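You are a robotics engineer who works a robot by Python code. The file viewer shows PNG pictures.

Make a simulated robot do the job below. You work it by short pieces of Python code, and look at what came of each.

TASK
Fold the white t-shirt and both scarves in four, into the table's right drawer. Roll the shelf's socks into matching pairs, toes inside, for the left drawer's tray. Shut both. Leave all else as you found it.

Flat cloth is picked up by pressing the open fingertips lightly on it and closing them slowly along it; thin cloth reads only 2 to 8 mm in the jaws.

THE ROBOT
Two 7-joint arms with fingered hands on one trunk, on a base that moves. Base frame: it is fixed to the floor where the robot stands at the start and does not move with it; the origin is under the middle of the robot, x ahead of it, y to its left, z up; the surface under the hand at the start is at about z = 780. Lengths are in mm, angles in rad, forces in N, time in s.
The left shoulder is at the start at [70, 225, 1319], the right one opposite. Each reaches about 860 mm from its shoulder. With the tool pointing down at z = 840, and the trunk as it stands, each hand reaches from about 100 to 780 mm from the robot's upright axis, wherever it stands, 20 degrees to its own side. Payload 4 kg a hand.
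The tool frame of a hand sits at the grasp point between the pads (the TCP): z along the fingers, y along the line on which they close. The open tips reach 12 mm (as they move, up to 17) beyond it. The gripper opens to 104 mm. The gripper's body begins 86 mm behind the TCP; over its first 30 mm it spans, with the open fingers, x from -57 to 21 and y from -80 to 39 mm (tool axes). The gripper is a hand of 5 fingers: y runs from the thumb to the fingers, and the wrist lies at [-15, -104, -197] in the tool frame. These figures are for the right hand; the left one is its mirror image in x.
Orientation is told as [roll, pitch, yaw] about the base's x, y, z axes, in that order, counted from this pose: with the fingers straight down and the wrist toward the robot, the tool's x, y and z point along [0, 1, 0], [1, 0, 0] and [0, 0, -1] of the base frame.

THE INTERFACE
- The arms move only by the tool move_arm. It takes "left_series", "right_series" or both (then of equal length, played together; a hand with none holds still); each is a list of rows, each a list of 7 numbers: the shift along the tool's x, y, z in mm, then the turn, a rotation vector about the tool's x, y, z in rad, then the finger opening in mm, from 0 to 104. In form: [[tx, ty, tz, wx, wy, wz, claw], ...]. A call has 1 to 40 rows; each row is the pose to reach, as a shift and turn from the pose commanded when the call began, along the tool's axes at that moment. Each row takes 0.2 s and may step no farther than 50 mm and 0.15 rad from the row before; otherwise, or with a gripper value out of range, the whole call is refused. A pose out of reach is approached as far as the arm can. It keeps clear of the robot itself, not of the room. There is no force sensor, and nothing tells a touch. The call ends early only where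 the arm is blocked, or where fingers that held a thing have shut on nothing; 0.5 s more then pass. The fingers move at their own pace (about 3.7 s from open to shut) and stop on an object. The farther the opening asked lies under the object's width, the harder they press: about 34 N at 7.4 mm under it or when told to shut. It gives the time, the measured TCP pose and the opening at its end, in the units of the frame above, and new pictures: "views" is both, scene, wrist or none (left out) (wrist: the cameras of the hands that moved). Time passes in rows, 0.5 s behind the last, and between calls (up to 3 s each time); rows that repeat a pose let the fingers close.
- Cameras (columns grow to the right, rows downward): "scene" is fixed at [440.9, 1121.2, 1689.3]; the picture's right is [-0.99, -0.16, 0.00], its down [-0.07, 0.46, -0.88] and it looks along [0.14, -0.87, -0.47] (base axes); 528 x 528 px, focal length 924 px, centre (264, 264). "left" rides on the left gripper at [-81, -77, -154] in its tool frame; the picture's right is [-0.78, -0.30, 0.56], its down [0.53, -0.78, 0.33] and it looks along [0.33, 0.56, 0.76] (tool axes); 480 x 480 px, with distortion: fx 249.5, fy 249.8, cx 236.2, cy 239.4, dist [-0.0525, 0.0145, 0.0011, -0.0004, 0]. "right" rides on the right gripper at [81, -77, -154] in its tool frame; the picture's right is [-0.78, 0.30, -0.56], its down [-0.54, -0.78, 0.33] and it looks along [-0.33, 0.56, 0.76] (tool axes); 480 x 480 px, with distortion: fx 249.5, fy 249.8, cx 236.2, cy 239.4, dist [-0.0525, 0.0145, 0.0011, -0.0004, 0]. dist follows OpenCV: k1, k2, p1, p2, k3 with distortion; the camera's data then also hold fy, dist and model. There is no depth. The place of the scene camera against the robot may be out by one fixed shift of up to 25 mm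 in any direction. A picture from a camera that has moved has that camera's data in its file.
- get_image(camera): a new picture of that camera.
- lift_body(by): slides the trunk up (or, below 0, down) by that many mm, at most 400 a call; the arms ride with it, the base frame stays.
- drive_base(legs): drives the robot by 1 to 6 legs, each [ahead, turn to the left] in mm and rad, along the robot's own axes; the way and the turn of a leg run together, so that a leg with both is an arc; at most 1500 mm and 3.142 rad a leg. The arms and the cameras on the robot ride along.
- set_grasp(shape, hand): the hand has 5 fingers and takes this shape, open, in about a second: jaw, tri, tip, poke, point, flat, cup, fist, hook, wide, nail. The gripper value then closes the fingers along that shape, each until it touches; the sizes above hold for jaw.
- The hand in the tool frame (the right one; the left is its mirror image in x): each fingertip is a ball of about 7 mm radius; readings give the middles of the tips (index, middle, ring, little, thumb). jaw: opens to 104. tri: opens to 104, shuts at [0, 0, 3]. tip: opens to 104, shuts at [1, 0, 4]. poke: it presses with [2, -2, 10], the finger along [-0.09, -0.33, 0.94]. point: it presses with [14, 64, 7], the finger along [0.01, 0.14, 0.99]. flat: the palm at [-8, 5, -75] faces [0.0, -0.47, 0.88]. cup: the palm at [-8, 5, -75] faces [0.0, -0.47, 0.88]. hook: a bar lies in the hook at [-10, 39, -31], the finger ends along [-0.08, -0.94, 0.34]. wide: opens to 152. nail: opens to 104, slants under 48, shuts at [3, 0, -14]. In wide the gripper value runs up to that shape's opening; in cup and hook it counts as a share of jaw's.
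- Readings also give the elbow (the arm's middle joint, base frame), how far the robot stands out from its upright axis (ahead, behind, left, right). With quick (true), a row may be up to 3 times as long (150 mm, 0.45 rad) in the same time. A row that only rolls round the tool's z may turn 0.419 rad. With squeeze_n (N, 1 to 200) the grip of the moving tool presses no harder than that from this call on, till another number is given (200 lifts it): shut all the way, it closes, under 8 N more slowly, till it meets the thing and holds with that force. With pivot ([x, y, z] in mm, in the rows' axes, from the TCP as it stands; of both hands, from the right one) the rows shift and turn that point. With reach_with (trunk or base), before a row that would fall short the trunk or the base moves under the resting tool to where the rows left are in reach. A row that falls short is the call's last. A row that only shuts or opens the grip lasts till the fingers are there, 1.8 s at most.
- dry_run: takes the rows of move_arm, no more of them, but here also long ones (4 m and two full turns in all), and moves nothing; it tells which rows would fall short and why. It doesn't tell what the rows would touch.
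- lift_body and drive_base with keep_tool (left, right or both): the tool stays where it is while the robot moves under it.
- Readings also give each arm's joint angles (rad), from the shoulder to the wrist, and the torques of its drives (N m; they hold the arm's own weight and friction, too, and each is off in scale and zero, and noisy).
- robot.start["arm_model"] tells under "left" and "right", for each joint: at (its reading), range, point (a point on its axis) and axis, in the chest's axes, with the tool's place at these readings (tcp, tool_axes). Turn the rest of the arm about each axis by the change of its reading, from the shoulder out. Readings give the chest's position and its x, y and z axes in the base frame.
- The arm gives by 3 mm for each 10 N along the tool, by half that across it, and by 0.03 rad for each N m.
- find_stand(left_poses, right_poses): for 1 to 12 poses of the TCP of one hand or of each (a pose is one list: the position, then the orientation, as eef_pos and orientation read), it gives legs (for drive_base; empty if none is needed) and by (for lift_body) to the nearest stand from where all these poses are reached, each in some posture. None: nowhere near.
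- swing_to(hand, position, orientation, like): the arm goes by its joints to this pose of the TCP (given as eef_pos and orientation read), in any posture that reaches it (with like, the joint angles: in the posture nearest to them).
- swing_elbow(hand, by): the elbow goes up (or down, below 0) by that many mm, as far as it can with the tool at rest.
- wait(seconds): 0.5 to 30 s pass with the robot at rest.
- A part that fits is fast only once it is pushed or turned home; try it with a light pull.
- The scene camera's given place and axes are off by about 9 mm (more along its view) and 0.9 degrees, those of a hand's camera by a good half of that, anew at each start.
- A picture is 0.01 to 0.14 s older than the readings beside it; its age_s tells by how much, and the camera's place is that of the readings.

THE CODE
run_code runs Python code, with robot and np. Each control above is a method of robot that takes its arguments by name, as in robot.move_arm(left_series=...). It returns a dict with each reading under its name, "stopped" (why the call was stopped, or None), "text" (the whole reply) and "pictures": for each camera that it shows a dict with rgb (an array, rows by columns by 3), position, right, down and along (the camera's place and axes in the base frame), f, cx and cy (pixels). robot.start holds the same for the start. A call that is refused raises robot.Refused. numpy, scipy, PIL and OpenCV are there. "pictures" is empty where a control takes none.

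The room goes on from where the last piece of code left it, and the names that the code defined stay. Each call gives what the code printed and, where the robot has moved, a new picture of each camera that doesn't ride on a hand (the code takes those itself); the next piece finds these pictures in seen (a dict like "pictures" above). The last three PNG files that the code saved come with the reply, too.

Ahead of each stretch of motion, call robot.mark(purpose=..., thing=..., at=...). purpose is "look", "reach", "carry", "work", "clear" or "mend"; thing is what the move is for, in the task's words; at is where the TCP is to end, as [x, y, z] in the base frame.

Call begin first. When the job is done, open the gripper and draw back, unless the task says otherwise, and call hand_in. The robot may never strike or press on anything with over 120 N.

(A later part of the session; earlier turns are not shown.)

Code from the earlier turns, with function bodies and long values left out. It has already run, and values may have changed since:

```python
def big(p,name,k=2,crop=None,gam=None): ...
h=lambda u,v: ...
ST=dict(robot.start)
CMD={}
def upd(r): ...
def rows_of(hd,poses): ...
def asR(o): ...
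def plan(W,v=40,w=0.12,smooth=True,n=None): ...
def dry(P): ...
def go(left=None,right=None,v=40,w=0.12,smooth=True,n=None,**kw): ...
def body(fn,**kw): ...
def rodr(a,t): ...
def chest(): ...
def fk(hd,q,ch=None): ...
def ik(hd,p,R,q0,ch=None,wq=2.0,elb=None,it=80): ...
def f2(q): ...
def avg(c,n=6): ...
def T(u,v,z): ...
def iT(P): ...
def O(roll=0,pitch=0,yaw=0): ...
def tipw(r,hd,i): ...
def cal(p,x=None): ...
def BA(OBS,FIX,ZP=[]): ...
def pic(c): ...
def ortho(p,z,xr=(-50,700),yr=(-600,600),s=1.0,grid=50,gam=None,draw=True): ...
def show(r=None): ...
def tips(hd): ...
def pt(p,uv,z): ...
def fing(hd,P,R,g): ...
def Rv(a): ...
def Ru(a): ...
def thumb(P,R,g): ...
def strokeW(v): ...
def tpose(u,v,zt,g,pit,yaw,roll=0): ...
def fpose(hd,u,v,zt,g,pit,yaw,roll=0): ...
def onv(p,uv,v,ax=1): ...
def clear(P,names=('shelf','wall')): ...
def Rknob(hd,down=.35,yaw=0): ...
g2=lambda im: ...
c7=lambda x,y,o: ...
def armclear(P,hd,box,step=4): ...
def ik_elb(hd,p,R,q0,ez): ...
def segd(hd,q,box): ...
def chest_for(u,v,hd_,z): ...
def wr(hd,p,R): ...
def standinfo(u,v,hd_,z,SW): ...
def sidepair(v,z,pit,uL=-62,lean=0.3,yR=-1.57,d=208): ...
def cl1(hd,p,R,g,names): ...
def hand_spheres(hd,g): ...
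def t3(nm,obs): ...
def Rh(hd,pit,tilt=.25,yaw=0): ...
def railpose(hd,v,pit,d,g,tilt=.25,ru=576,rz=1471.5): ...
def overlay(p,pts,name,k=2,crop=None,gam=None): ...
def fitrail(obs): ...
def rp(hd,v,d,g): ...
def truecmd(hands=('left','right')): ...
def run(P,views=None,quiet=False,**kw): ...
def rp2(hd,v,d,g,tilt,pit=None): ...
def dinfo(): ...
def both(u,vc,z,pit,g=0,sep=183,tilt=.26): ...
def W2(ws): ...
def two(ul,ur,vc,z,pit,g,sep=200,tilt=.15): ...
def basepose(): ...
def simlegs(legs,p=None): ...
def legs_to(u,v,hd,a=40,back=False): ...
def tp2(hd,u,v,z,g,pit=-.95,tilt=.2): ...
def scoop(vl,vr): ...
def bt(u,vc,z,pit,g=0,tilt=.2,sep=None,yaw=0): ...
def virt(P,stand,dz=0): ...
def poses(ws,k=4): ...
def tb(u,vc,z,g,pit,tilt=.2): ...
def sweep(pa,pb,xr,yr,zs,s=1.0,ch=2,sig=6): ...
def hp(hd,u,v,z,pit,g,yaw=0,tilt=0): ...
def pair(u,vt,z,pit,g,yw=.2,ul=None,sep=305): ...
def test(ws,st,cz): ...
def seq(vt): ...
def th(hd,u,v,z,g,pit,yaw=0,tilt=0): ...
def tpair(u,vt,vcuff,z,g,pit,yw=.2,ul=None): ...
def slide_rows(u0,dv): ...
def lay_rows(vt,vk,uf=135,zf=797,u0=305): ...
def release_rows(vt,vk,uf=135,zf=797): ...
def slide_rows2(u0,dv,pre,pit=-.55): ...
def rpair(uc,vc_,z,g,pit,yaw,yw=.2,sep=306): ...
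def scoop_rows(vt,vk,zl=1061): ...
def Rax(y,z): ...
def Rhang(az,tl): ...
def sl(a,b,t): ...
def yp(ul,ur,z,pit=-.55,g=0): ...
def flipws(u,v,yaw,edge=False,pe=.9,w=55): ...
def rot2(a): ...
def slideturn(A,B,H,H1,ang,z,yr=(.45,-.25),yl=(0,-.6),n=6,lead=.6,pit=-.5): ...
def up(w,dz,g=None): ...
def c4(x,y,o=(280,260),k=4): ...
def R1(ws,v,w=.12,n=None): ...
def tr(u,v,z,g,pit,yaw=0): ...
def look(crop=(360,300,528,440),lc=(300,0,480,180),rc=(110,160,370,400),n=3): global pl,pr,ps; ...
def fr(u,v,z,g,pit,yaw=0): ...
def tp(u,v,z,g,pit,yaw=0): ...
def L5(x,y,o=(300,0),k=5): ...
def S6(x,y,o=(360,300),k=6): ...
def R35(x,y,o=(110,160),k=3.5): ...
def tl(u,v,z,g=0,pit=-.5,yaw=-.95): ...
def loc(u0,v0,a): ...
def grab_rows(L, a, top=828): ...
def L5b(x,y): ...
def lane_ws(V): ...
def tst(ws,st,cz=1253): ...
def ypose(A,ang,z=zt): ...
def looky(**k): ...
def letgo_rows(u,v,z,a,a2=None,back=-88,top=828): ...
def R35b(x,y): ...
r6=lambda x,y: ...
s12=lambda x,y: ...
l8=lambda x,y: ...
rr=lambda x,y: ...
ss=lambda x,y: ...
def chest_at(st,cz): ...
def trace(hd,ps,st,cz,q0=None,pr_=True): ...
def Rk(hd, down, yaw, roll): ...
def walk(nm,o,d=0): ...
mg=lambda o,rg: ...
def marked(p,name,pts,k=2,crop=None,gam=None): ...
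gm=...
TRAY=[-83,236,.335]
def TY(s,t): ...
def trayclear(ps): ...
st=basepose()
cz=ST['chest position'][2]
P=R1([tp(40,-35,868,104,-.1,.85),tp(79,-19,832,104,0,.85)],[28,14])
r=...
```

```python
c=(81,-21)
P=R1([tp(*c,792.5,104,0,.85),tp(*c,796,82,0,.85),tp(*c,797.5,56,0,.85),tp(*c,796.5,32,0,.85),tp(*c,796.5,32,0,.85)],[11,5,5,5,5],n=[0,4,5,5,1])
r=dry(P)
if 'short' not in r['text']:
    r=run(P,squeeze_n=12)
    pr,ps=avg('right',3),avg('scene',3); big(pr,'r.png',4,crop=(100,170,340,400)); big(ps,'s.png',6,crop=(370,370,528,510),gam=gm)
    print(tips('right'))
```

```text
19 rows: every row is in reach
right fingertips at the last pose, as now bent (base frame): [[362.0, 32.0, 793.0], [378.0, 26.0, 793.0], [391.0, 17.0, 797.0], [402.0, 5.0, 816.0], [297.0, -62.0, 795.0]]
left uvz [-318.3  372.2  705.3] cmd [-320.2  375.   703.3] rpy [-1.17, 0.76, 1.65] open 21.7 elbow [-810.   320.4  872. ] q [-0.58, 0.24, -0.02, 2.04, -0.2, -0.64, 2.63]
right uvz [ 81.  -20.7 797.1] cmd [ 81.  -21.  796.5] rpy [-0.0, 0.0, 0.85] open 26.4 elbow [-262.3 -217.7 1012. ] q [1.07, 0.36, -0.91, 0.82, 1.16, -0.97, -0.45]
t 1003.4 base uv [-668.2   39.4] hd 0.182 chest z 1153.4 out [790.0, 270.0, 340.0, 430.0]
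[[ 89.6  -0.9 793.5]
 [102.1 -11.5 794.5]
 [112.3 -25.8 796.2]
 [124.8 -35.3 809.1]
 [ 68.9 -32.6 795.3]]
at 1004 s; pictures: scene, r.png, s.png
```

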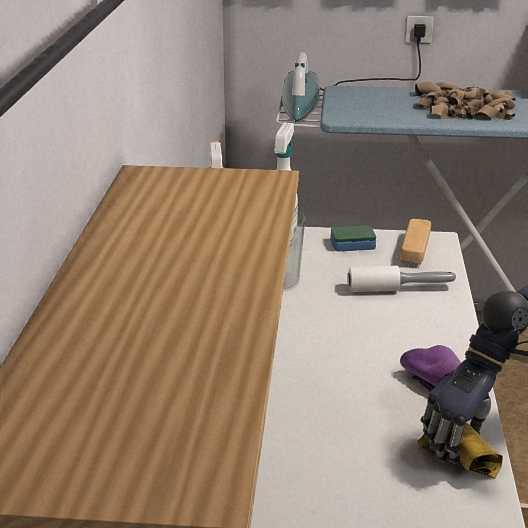

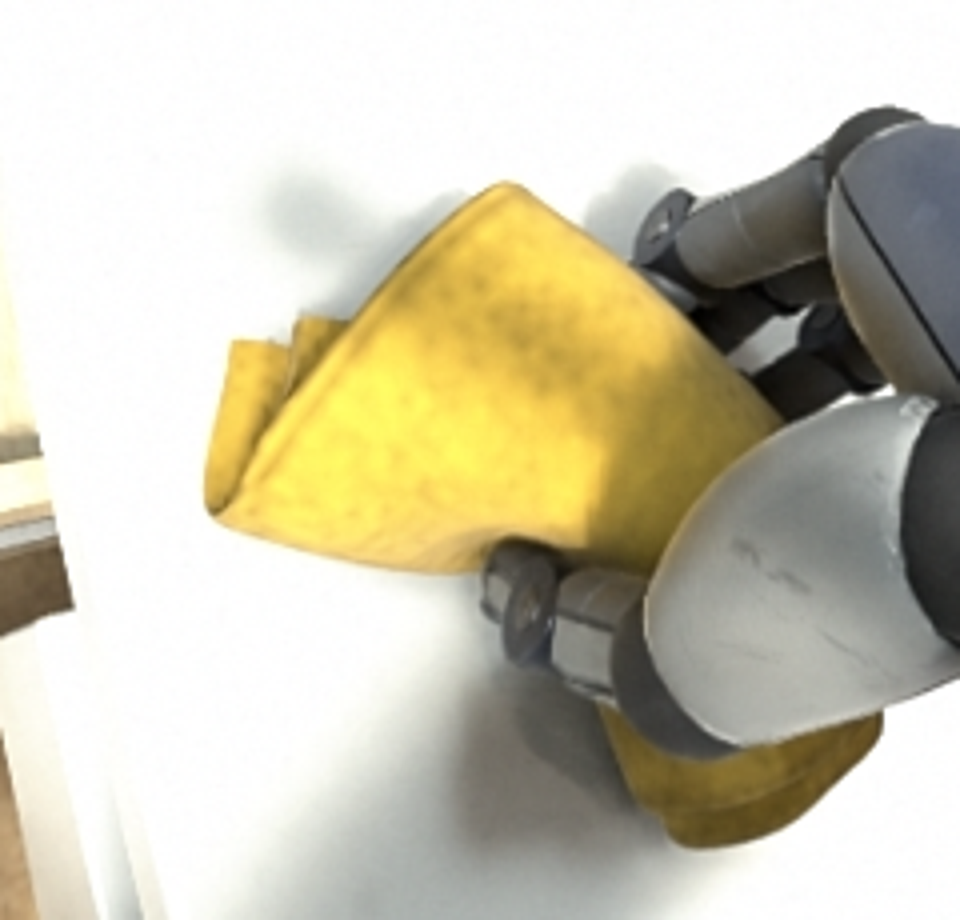

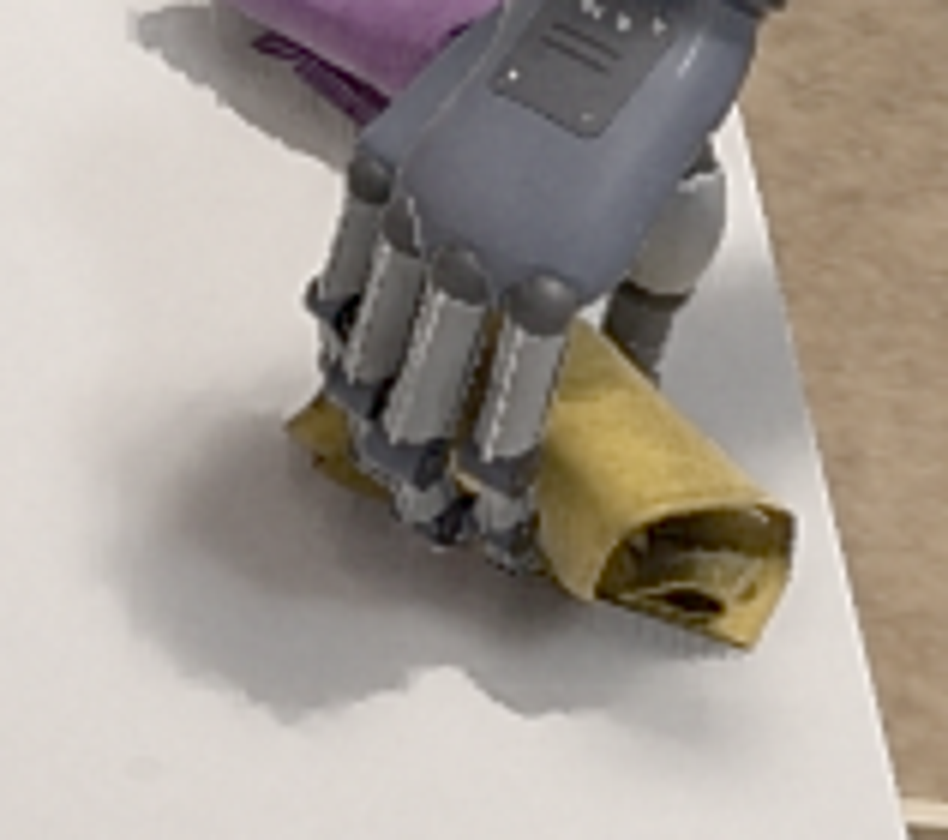

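```python
P=R1([tp(*c,797,25,0,.85),tp(*c,812,25,0,.85),tp(c[0]-4,c[1]+4,845,25,0,.85)],[5,5,10],n=[2,0,0])
robot.mark(purpose='carry',thing='yellow socks',at=[float(x) for x in T(*TY(-15,62),695)])
r=run(P)
pr,ps=avg('right',3),avg('scene',3); big(pr,'r.png',4,crop=(100,170,340,400)); big(ps,'s.png',6,crop=(370,360,528,500),gam=gm)
pl=avg('left',3); big(pl,'l.png',2)
```

```text
left uvz [-318.6  372.2  704.9] cmd [-320.2  375.   703.3] rpy [-1.17, 0.76, 1.65] open 21.3 elbow [-810.   320.4  871. ] q [-0.58, 0.24, -0.02, 2.05, -0.2, -0.64, 2.63]
right uvz [ 76.7 -16.4 845.6] cmd [ 77. -17. 845.] rpy [-0.0, 0.0, 0.85] open 19.6 elbow [-257.3 -231.1 1030. ] q [1.13, 0.41, -0.94, 0.94, 1.17, -1.05, -0.34]
t 1005.9 base uv [-668.2   39.4] hd 0.182 chest z 1152.4 out [780.0, 270.0, 340.0, 440.0]
at 1007 s; pictures: scene, r.png, s.png, l.png
```

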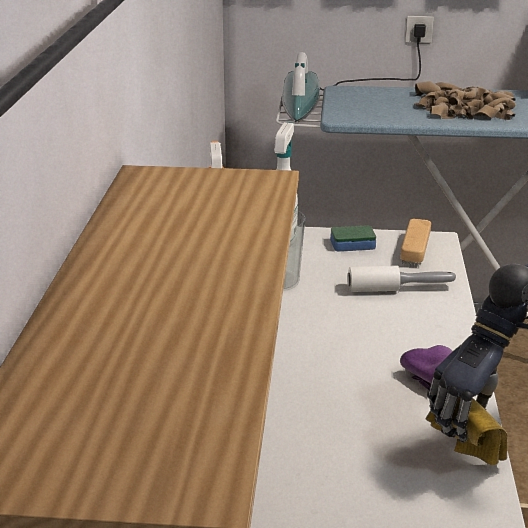

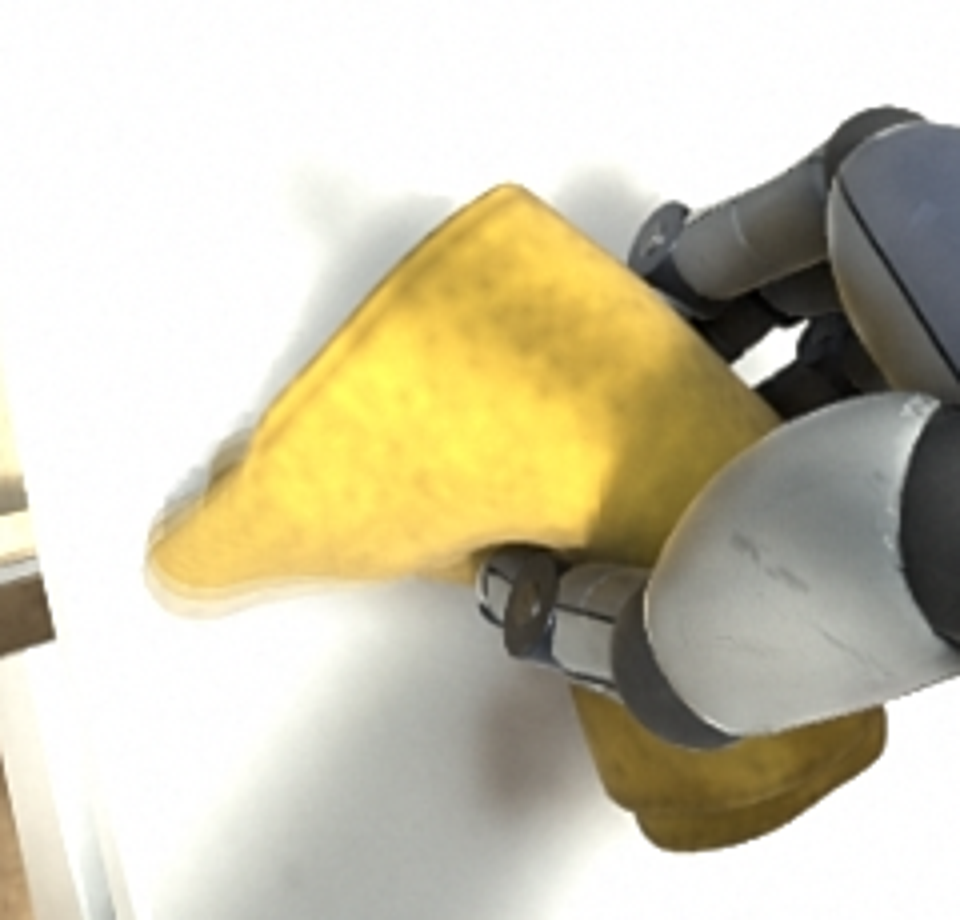

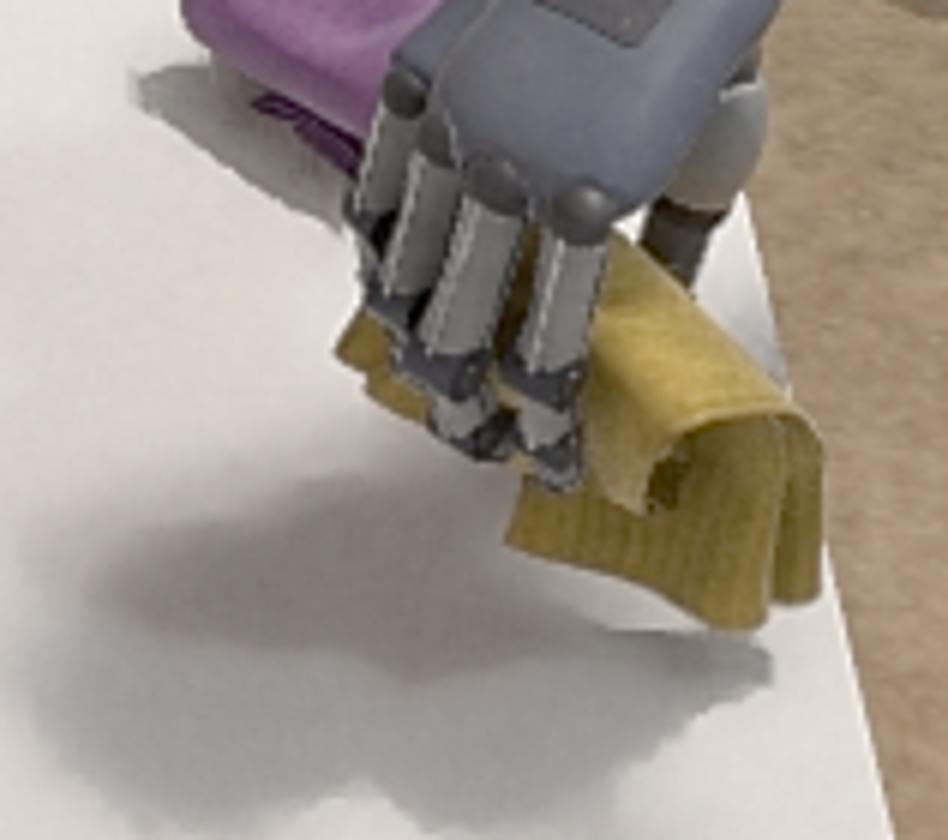

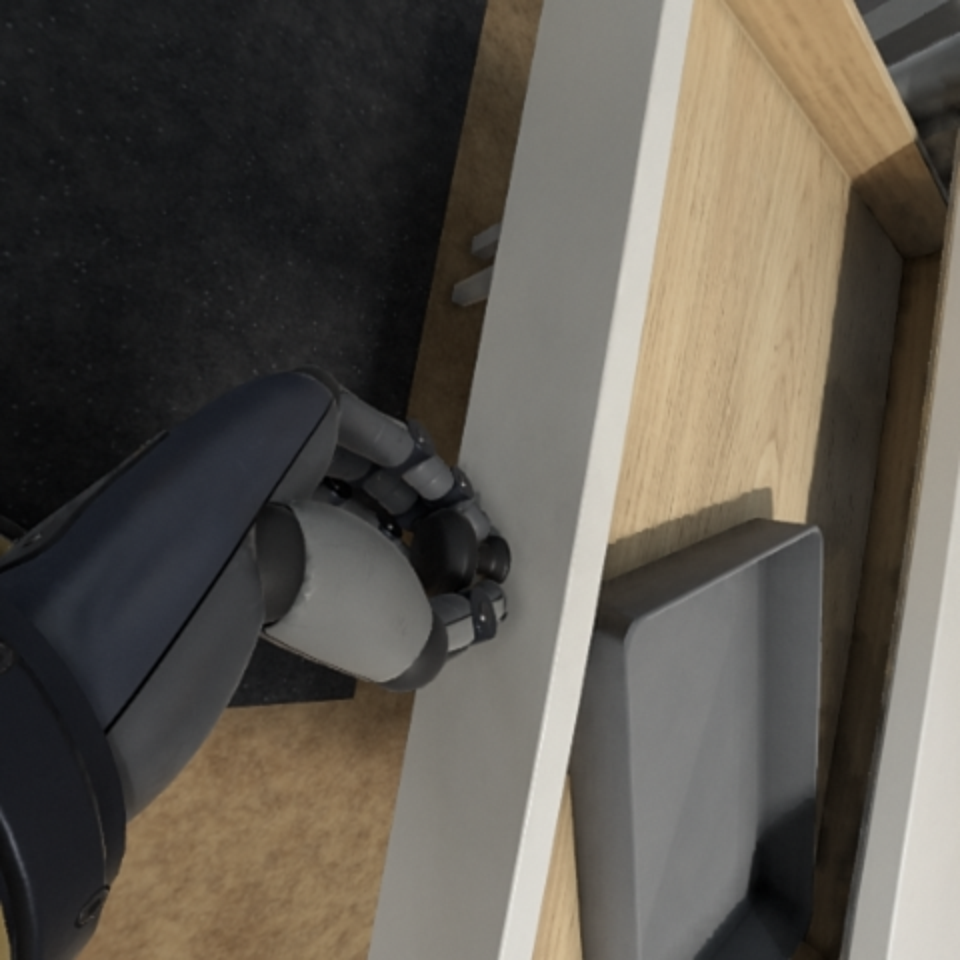

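```python
pr,ps=avg('right',3),avg('scene',3)
s6=lambda x,y:c4(x,y,(370,360),6); r4=lambda x,y:c4(x,y,(100,170),4)
big(pr,'r.png',4,crop=(100,170,340,400),gam=lambda a:(255*(a/255.)**2).astype(np.uint8)); big(ps,'s.png',6,crop=(370,360,528,500),gam=gm)
tcp=np.array([76.7,-16.4,845.6]); d=np.array([np.cos(.85),np.sin(.85)]); e=np.array([-d[1],d[0]])
def rel(X): return np.round([(X[:2]-tcp[:2])@d,(X[:2]-tcp[:2])@e,X[2]-tcp[2]])
for nm,xy in [('flap R',(505,545)),('flap L in',(760,625)),('flap L out',(820,600))]:
    print(nm,[rel(pt(ps,h(*s6(*xy)),z)).tolist() for z in(790,800,810,820)])
print(rel(t3('front L',[(pr,r4(508,182)),(ps,s6(650,440))])))
print(rel(t3('flap out',[(pr,r4(150,570)),(ps,s6(820,600))])), rel(t3('flap out top',[(pr,r4(150,570)),(ps,s6(822,470))])))
```

```text
flap R [[-2.0, -19.0, -56.0], [8.0, -13.0, -46.0], [19.0, -6.0, -36.0], [30.0, 1.0, -26.0]]
flap L in [[-23.0, 44.0, -56.0], [-12.0, 50.0, -46.0], [-1.0, 56.0, -36.0], [10.0, 62.0, -26.0]]
flap L out [[-43.0, 49.0, -56.0], [-31.0, 55.0, -46.0], [-20.0, 61.0, -36.0], [-9.0, 67.0, -26.0]]
front L [ 67.2  32.3 873. ] [1.6, 1.6]
[30. 39. 27.]
flap out [ 14.3 -10.4 795.1] [1.2, 1.2]
flap out top [ 11.5 -13.9 830.1] [5.1, 5.1]
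[-37.  51. -50.] [-41.  51. -15.]
at 1007 s; pictures: r.png, s.png
```

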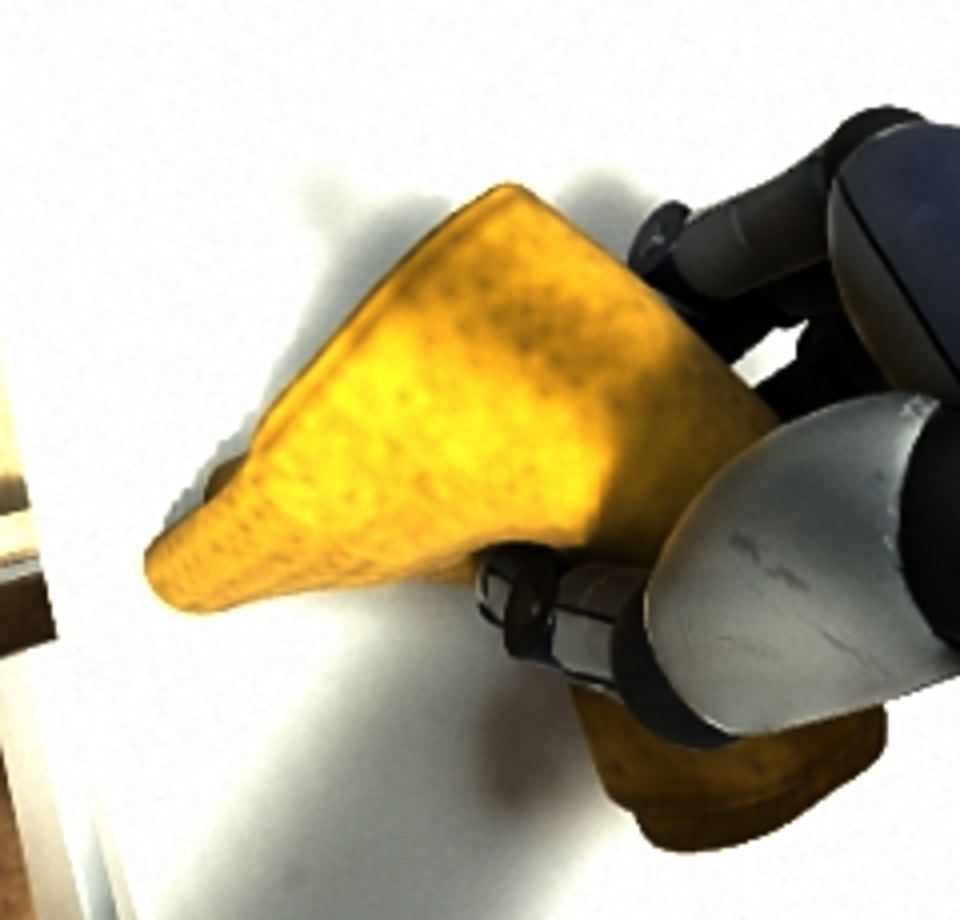

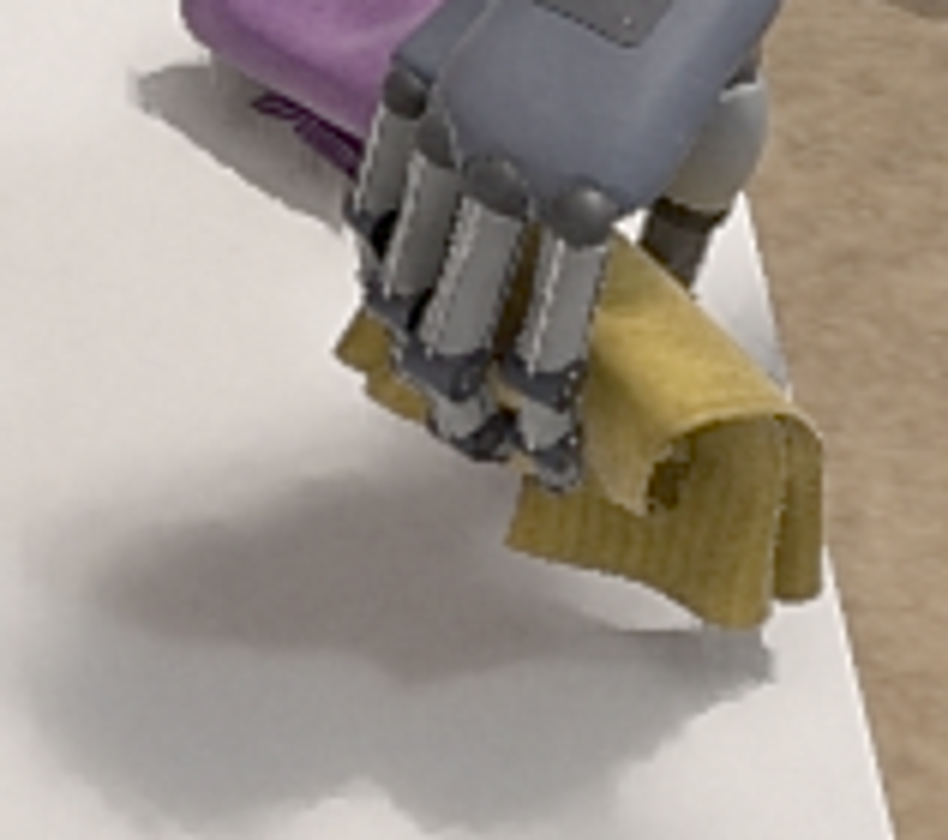

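```python
LA=loc(-120,280,1.1)
P=R1([tp(10,90,856,25,-.1,.85),tp(-70,275,835,25,-.2,.85),tp(*LA(62),780,25,-.25,.85),tp(*LA(62),738,25,-.25,.85)],[20,26,18,11])
r=dry(P); clear(P,('table',)); trayclear(P['right'])
clear({'right':P['right'],'left':[tuple(CMD['left'])]*len(P['right'])},())
if 'short' not in r['text']:
    r=run(P)
    pr,pl=avg('right',3),avg('left',3); big(pr,'r.png',3,crop=(50,100,380,420)); big(pl,'l.png',4,crop=(260,200,480,440),gam=gm)
```

```text
23 rows: every row is in reach
right fingertips at the last pose, as now bent (base frame): [[140.0, 345.0, 738.0], [154.0, 336.0, 738.0], [164.0, 321.0, 741.0], [175.0, 310.0, 753.0], [123.0, 313.0, 730.0]]
clearance {'right-table': (36.2, 23, 30)}
tray walls 42.4
clearance {'hands': (153.8, 23)}
left uvz [-318.8  372.2  704.9] cmd [-320.2  375.   703.3] rpy [-1.17, 0.76, 1.65] open 21.3 elbow [-810.   320.4  872. ] q [-0.58, 0.24, -0.02, 2.04, -0.2, -0.64, 2.63]
right uvz [-91.8 335.6 737.8] cmd [-91.9 335.3 738. ] rpy [0.0, -0.25, 0.85] open 19.6 elbow [-302.9  -40.1  986.1] q [1.02, -0.18, -1.51, 0.8, 0.49, -0.55, 0.73]
t 1012.3 base uv [-668.2   39.4] hd 0.182 chest z 1153.5 out [680.0, 270.0, 340.0, 320.0]
at 1013 s; pictures: scene, r.png, l.png
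```

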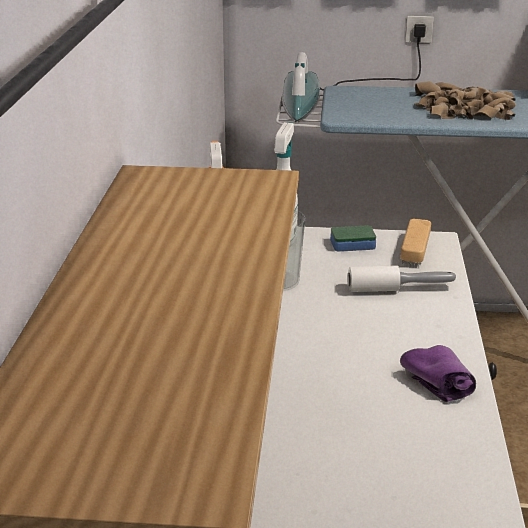

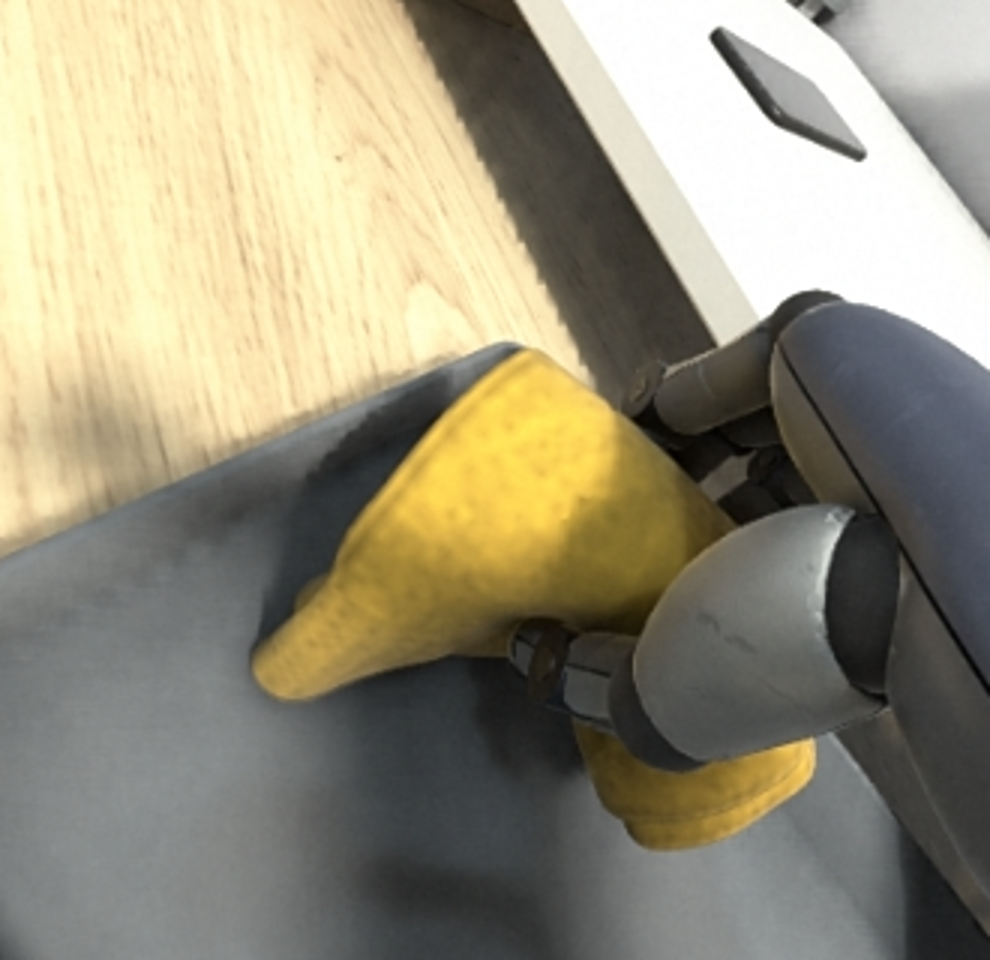

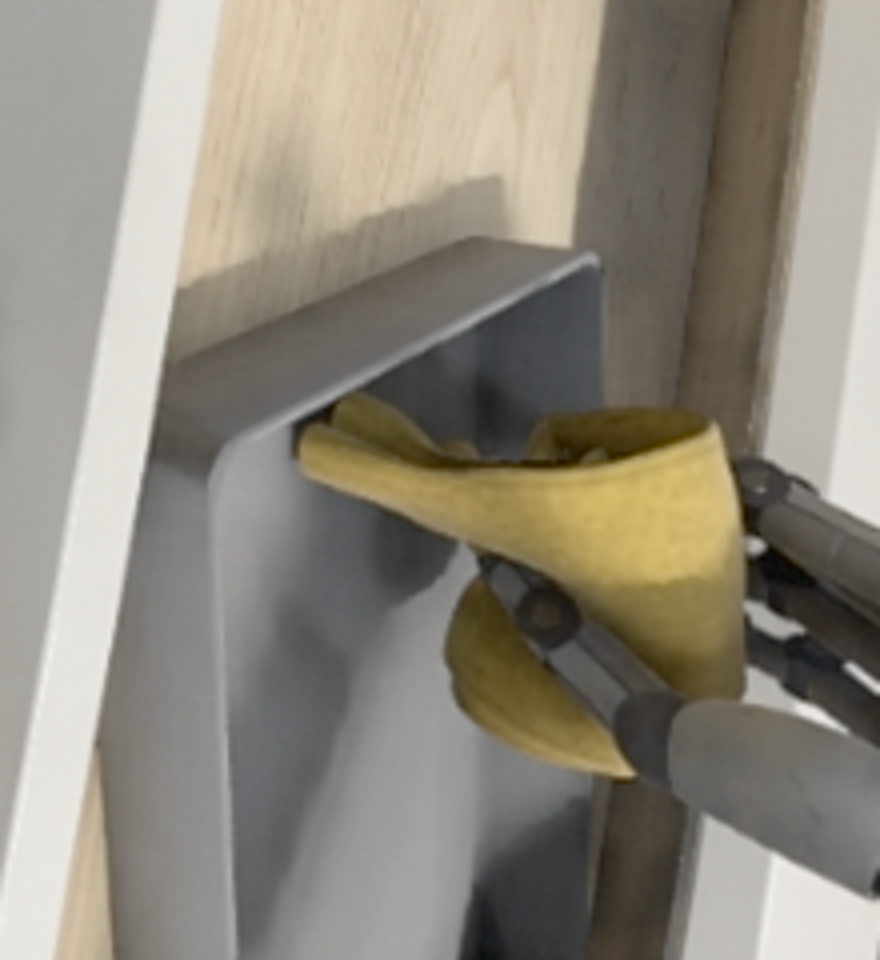

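```python
l4=lambda x,y:c4(x,y,(260,200),4); r3=lambda x,y:c4(x,y,(50,100),3)
f=t3('flap tip',[(pl,l4(302,450)),(pr,r3(262,675))])
zf=f[2]; print(zf)
P=R1([tp(*LA(54),729,25,-.25,.85),tp(*LA(36),720,25,-.22,.85),tp(*LA(14),706,25,-.1,.85),tp(*LA(0),695,25,0,.85)],[5,6,7,6])
r=dry(P); clear(P,('table',)); trayclear(P['right'])
if 'short' not in r['text'] and 672<zf<692:
    r=run(P)
    pr,pl=avg('right',3),avg('left',3); big(pr,'r.png',3,crop=(50,100,380,420)); big(pl,'l.png',4,crop=(260,240,480,480),gam=gm)
```

```text
flap tip [-147.5  343.5  685.2] [1.8, 1.8]
685.1580271507655
13 rows: every row is in reach
right fingertips at the last pose, as now bent (base frame): [[115.0, 287.0, 691.0], [130.0, 278.0, 691.0], [140.0, 264.0, 695.0], [153.0, 256.0, 707.0], [99.0, 255.0, 692.0]]
clearance {'right-table': (37.1, 1, 31)}
tray walls 37.2
left uvz [-318.8  372.2  704.9] cmd [-320.2  375.   703.3] rpy [-1.17, 0.76, 1.66] open 21.3 elbow [-810.   320.4  872. ] q [-0.58, 0.24, -0.02, 2.04, -0.2, -0.64, 2.63]
right uvz [-119.8  280.9  695.9] cmd [-120.  280.  695.] rpy [-0.0, -0.01, 0.85] open 19.6 elbow [-295.6  -62.7  981. ] q [1.02, -0.11, -1.55, 0.88, 0.72, -0.73, 0.57]
t 1015.6 base uv [-668.2   39.4] hd 0.182 chest z 1153.5 out [640.0, 270.0, 340.0, 310.0]
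at 1017 s; pictures: scene, r.png, l.png
```

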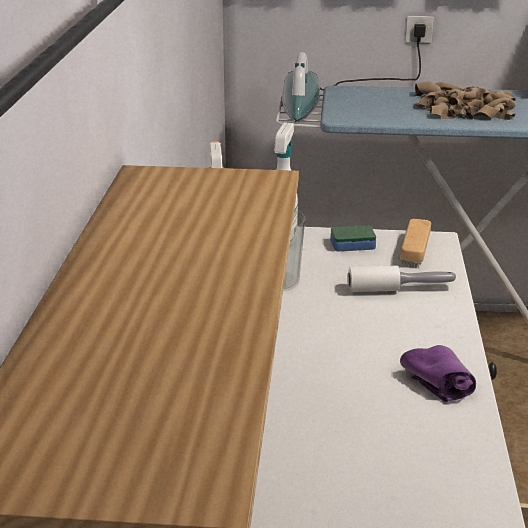

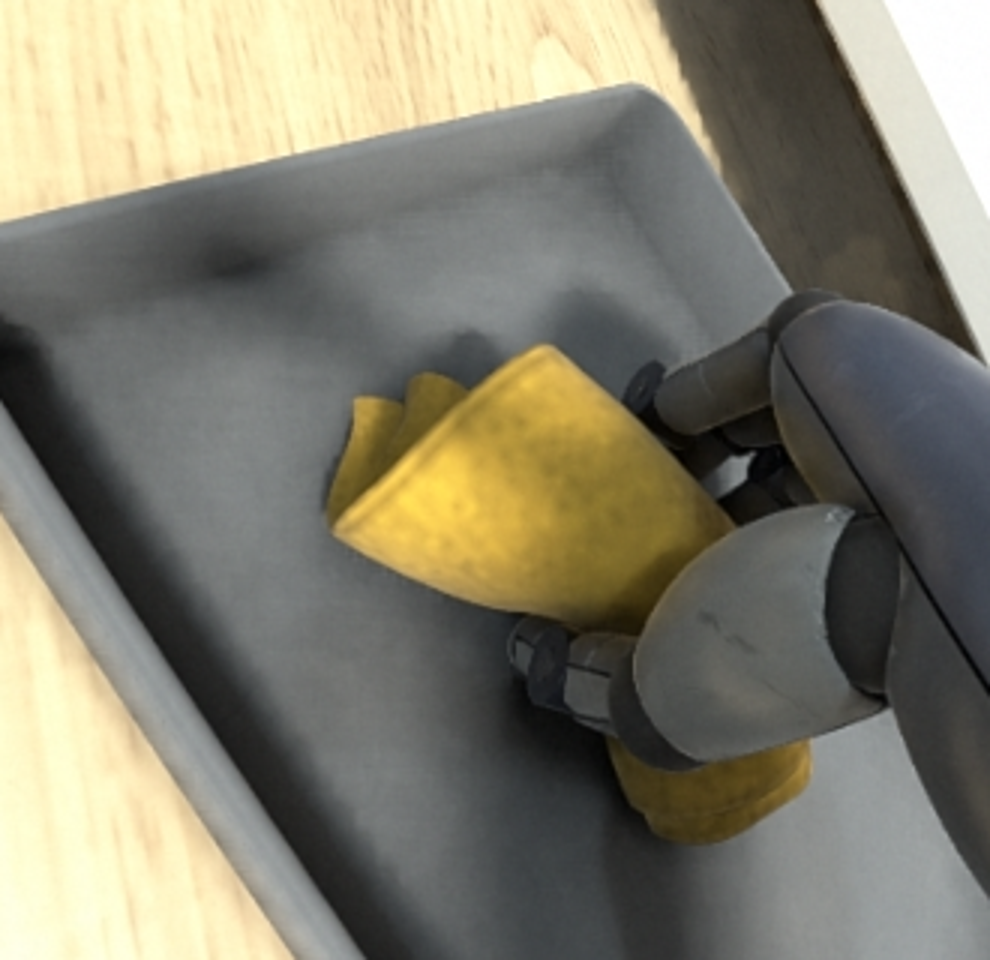

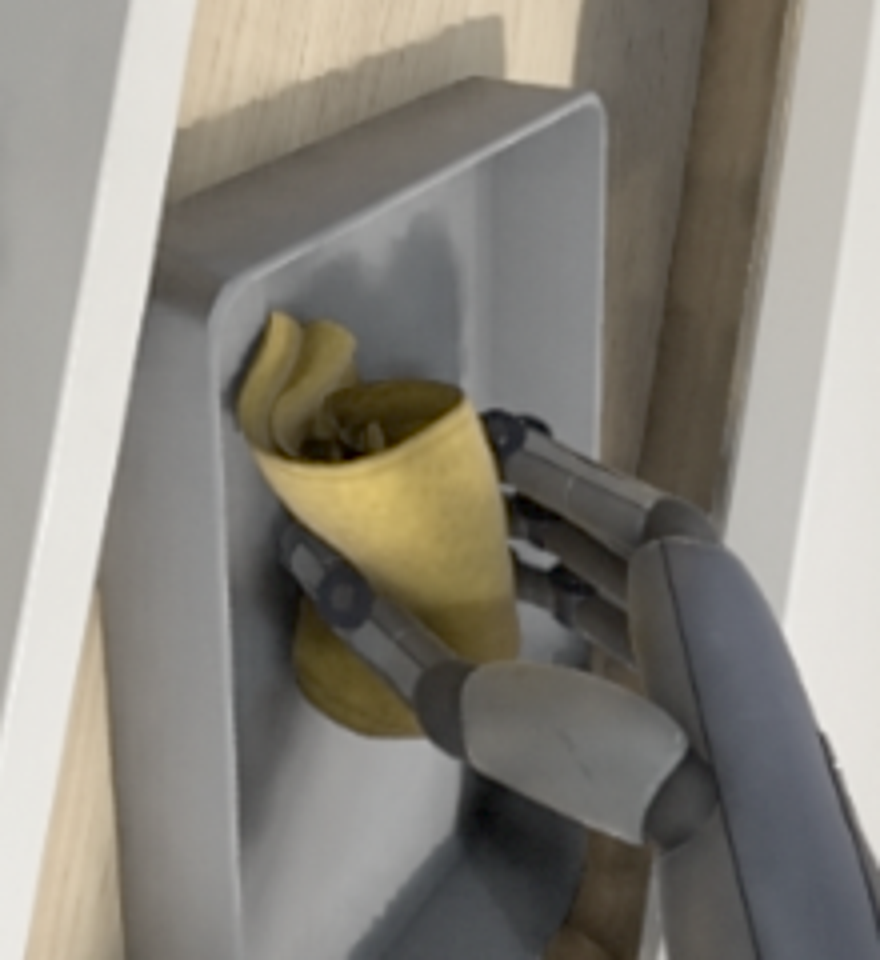

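```python
show()
assert np.linalg.norm(iT(CMD['right'][0])-[-120,280,695])<3
L=loc(-120,280,.85)
P=R1([tp(*L(2),694,36,0,.85),tp(*L(12),694,62,0,.85),tp(*L(13),695,94,0,.85),tp(*L(13),697,98,0,.85),tp(*L(12),745,98,0,.85),tp(*L(0),800,98,-.1,.85)],[5,5,5,5,10,18],n=[3,5,5,2,0,0])
r=dry(P); clear(P,('table',)); trayclear(P['right'])
if 'short' not in r['text']:
    robot.mark(purpose='clear',thing='yellow socks',at=[float(x) for x in P['right'][-1][0]])
    r=run(P)
    pr,pl=avg('right',3),avg('left',3); big(pr,'r.png',3,crop=(20,160,350,480)); big(pl,'l.png',4,crop=(260,240,480,480),gam=gm)
```

```text
left uvz [-318.8  372.2  704.9] cmd [-320.2  375.   703.3] rpy [-1.17, 0.76, 1.66] open 21.3 elbow [-810.   320.4  872. ] q [-0.58, 0.24, -0.02, 2.04, -0.2, -0.64, 2.63]
right uvz [-119.8  280.9  695.9] cmd [-120.  280.  695.] rpy [-0.0, -0.01, 0.85] open 19.6 elbow [-295.6  -62.7  981. ] q [1.02, -0.11, -1.55, 0.88, 0.72, -0.73, 0.57]
t 1015.6 base uv [-668.2   39.4] hd 0.182 chest z 1153.5 out [640.0, 270.0, 340.0, 310.0]
23 rows: every row is in reach
right fingertips at the last pose, as now bent (base frame): [[116.0, 288.0, 798.0], [130.0, 278.0, 798.0], [139.0, 263.0, 801.0], [152.0, 255.0, 813.0], [99.0, 256.0, 795.0]]
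clearance {'right-table': (31.0, 18, 29)}
tray walls 28.2
left uvz [-319.   372.   704.6] cmd [-320.2  375.   703.3] rpy [-1.17, 0.76, 1.66] open 21.3 elbow [-811.   320.5  872. ] q [-0.58, 0.24, -0.02, 2.04, -0.2, -0.64, 2.63]
right uvz [-120.3  280.   800.3] cmd [-120.  280.  800.] rpy [-0.0, -0.1, 0.85] open 96.7 elbow [-263.5 -102.3 1018. ] q [1.15, 0.02, -1.51, 1.24, 0.67, -0.9, 0.74]
t 1023.5 base uv [-668.2   39.4] hd 0.182 chest z 1153.3 out [660.0, 270.0, 340.0, 310.0]
at 1024 s; pictures: scene, r.png, l.png
```

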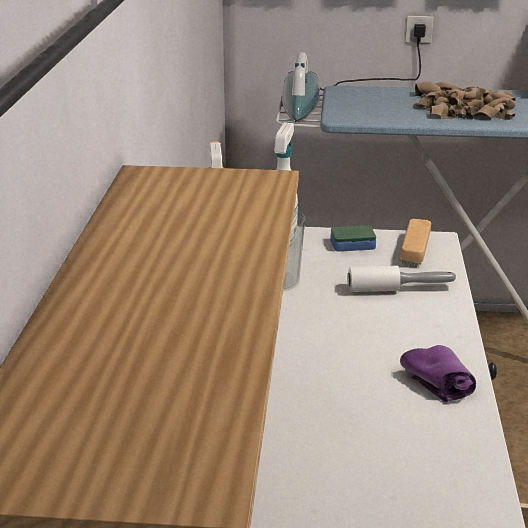

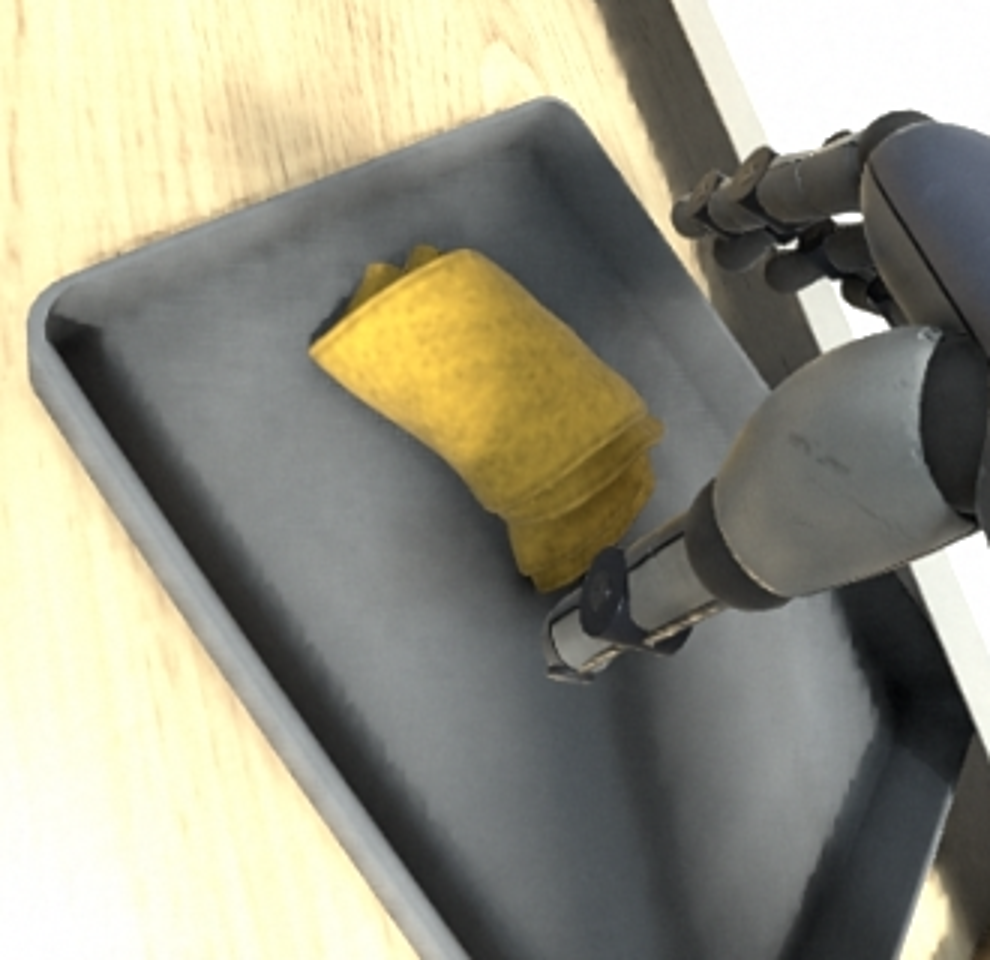

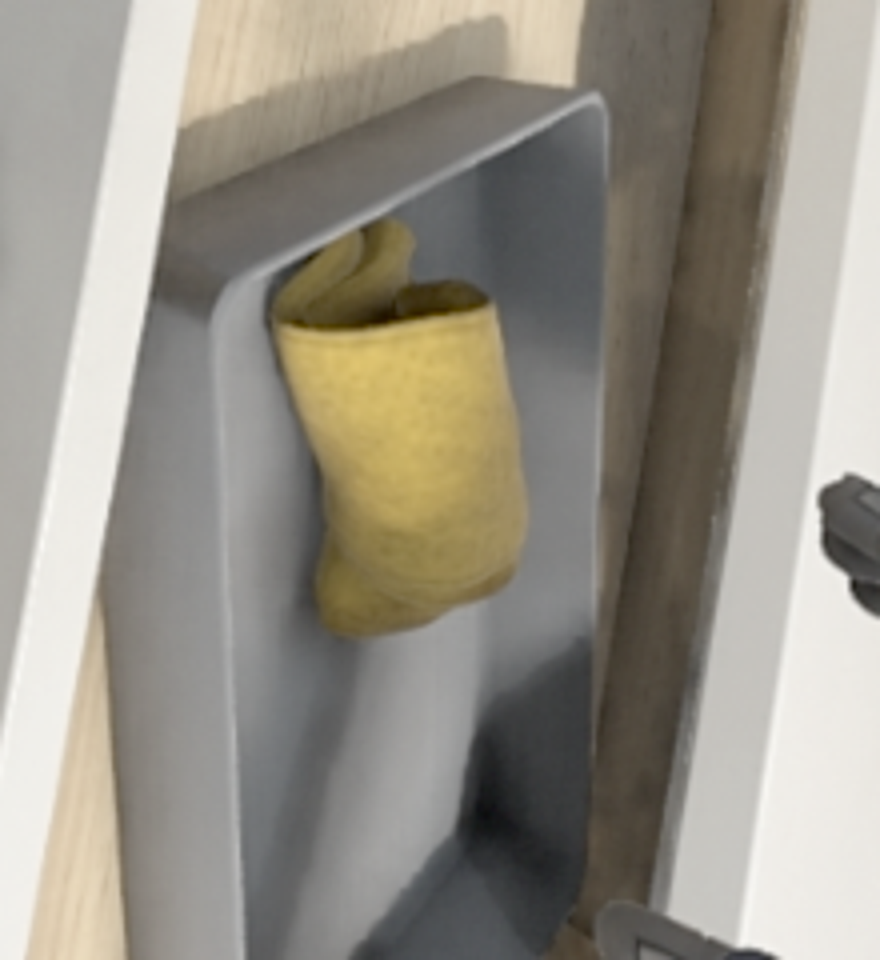

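```python
l4=lambda x,y:c4(x,y,(260,240),4); r3=lambda x,y:c4(x,y,(20,160),3)
t3('rear L',[(pl,l4(275,322)),(pr,r3(312,350))]); t3('front L',[(pl,l4(492,302)),(pr,r3(470,252))]); t3('heel rear',[(pl,l4(340,633)),(pr,r3(540,588))]); t3('front R',[(pl,l4(515,580)),(pr,r3(660,432))])
ortho(pr,705,(-260,60),(40,440),2.2).save('o.png')
P=R1([tp(-75,170,850,100,-.15,.8),tp(20,-110,880,104,-.15,.68),tp(72,-238,862,104,-.05,.6)],[26,32,20])
r=dry(P); clear(P,('table','shelf'))
if 'short' not in r['text']:
    robot.mark(purpose='reach',thing='purple socks',at=[float(x) for x in T(85,-240,792)])
    r=run(P)
    pr,ps=avg('right',3),avg('scene',3); big(pr,'r.png',3,crop=(60,160,380,460)); big(ps,'s.png',6,crop=(370,290,528,430),gam=gm)
```

```text
rear L [-163.2  335.9  688.1] [0.5, 0.5]
front L [-114.3  352.4  724.2] [1.4, 1.4]
heel rear [-109.1  236.9  694.9] [1.8, 1.8]
front R [-65.8 268.3 727.6] [3.7, 3.7]
22 rows: every row is in reach
right fingertips at the last pose, as now bent (base frame): [[381.0, -191.0, 862.0], [391.0, -205.0, 862.0], [402.0, -218.0, 866.0], [408.0, -231.0, 883.0], [297.0, -267.0, 858.0]]
clearance {'right-table': (58.3, 1, 18), 'right-shelf': (254.6, 22, 35)}
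left uvz [-319.1  371.7  704.3] cmd [-320.2  375.   703.3] rpy [-1.17, 0.76, 1.66] open 21.7 elbow [-810.9  321.5  871.9] q [-0.58, 0.24, -0.02, 2.04, -0.2, -0.64, 2.63]
right uvz [  72.5 -237.7  862.8] cmd [  72. -238.  862.] rpy [0.0, -0.05, 0.6] open 99.2 elbow [-312.9 -382.3 1092. ] q [1.27, 0.94, -1.34, 1.13, 1.61, -0.82, -0.34]
t 1029.1 base uv [-668.2   39.4] hd 0.182 chest z 1152.9 out [760.0, 270.0, 340.0, 570.0]
at 1029 s; pictures: scene, o.png, r.png, s.png
```

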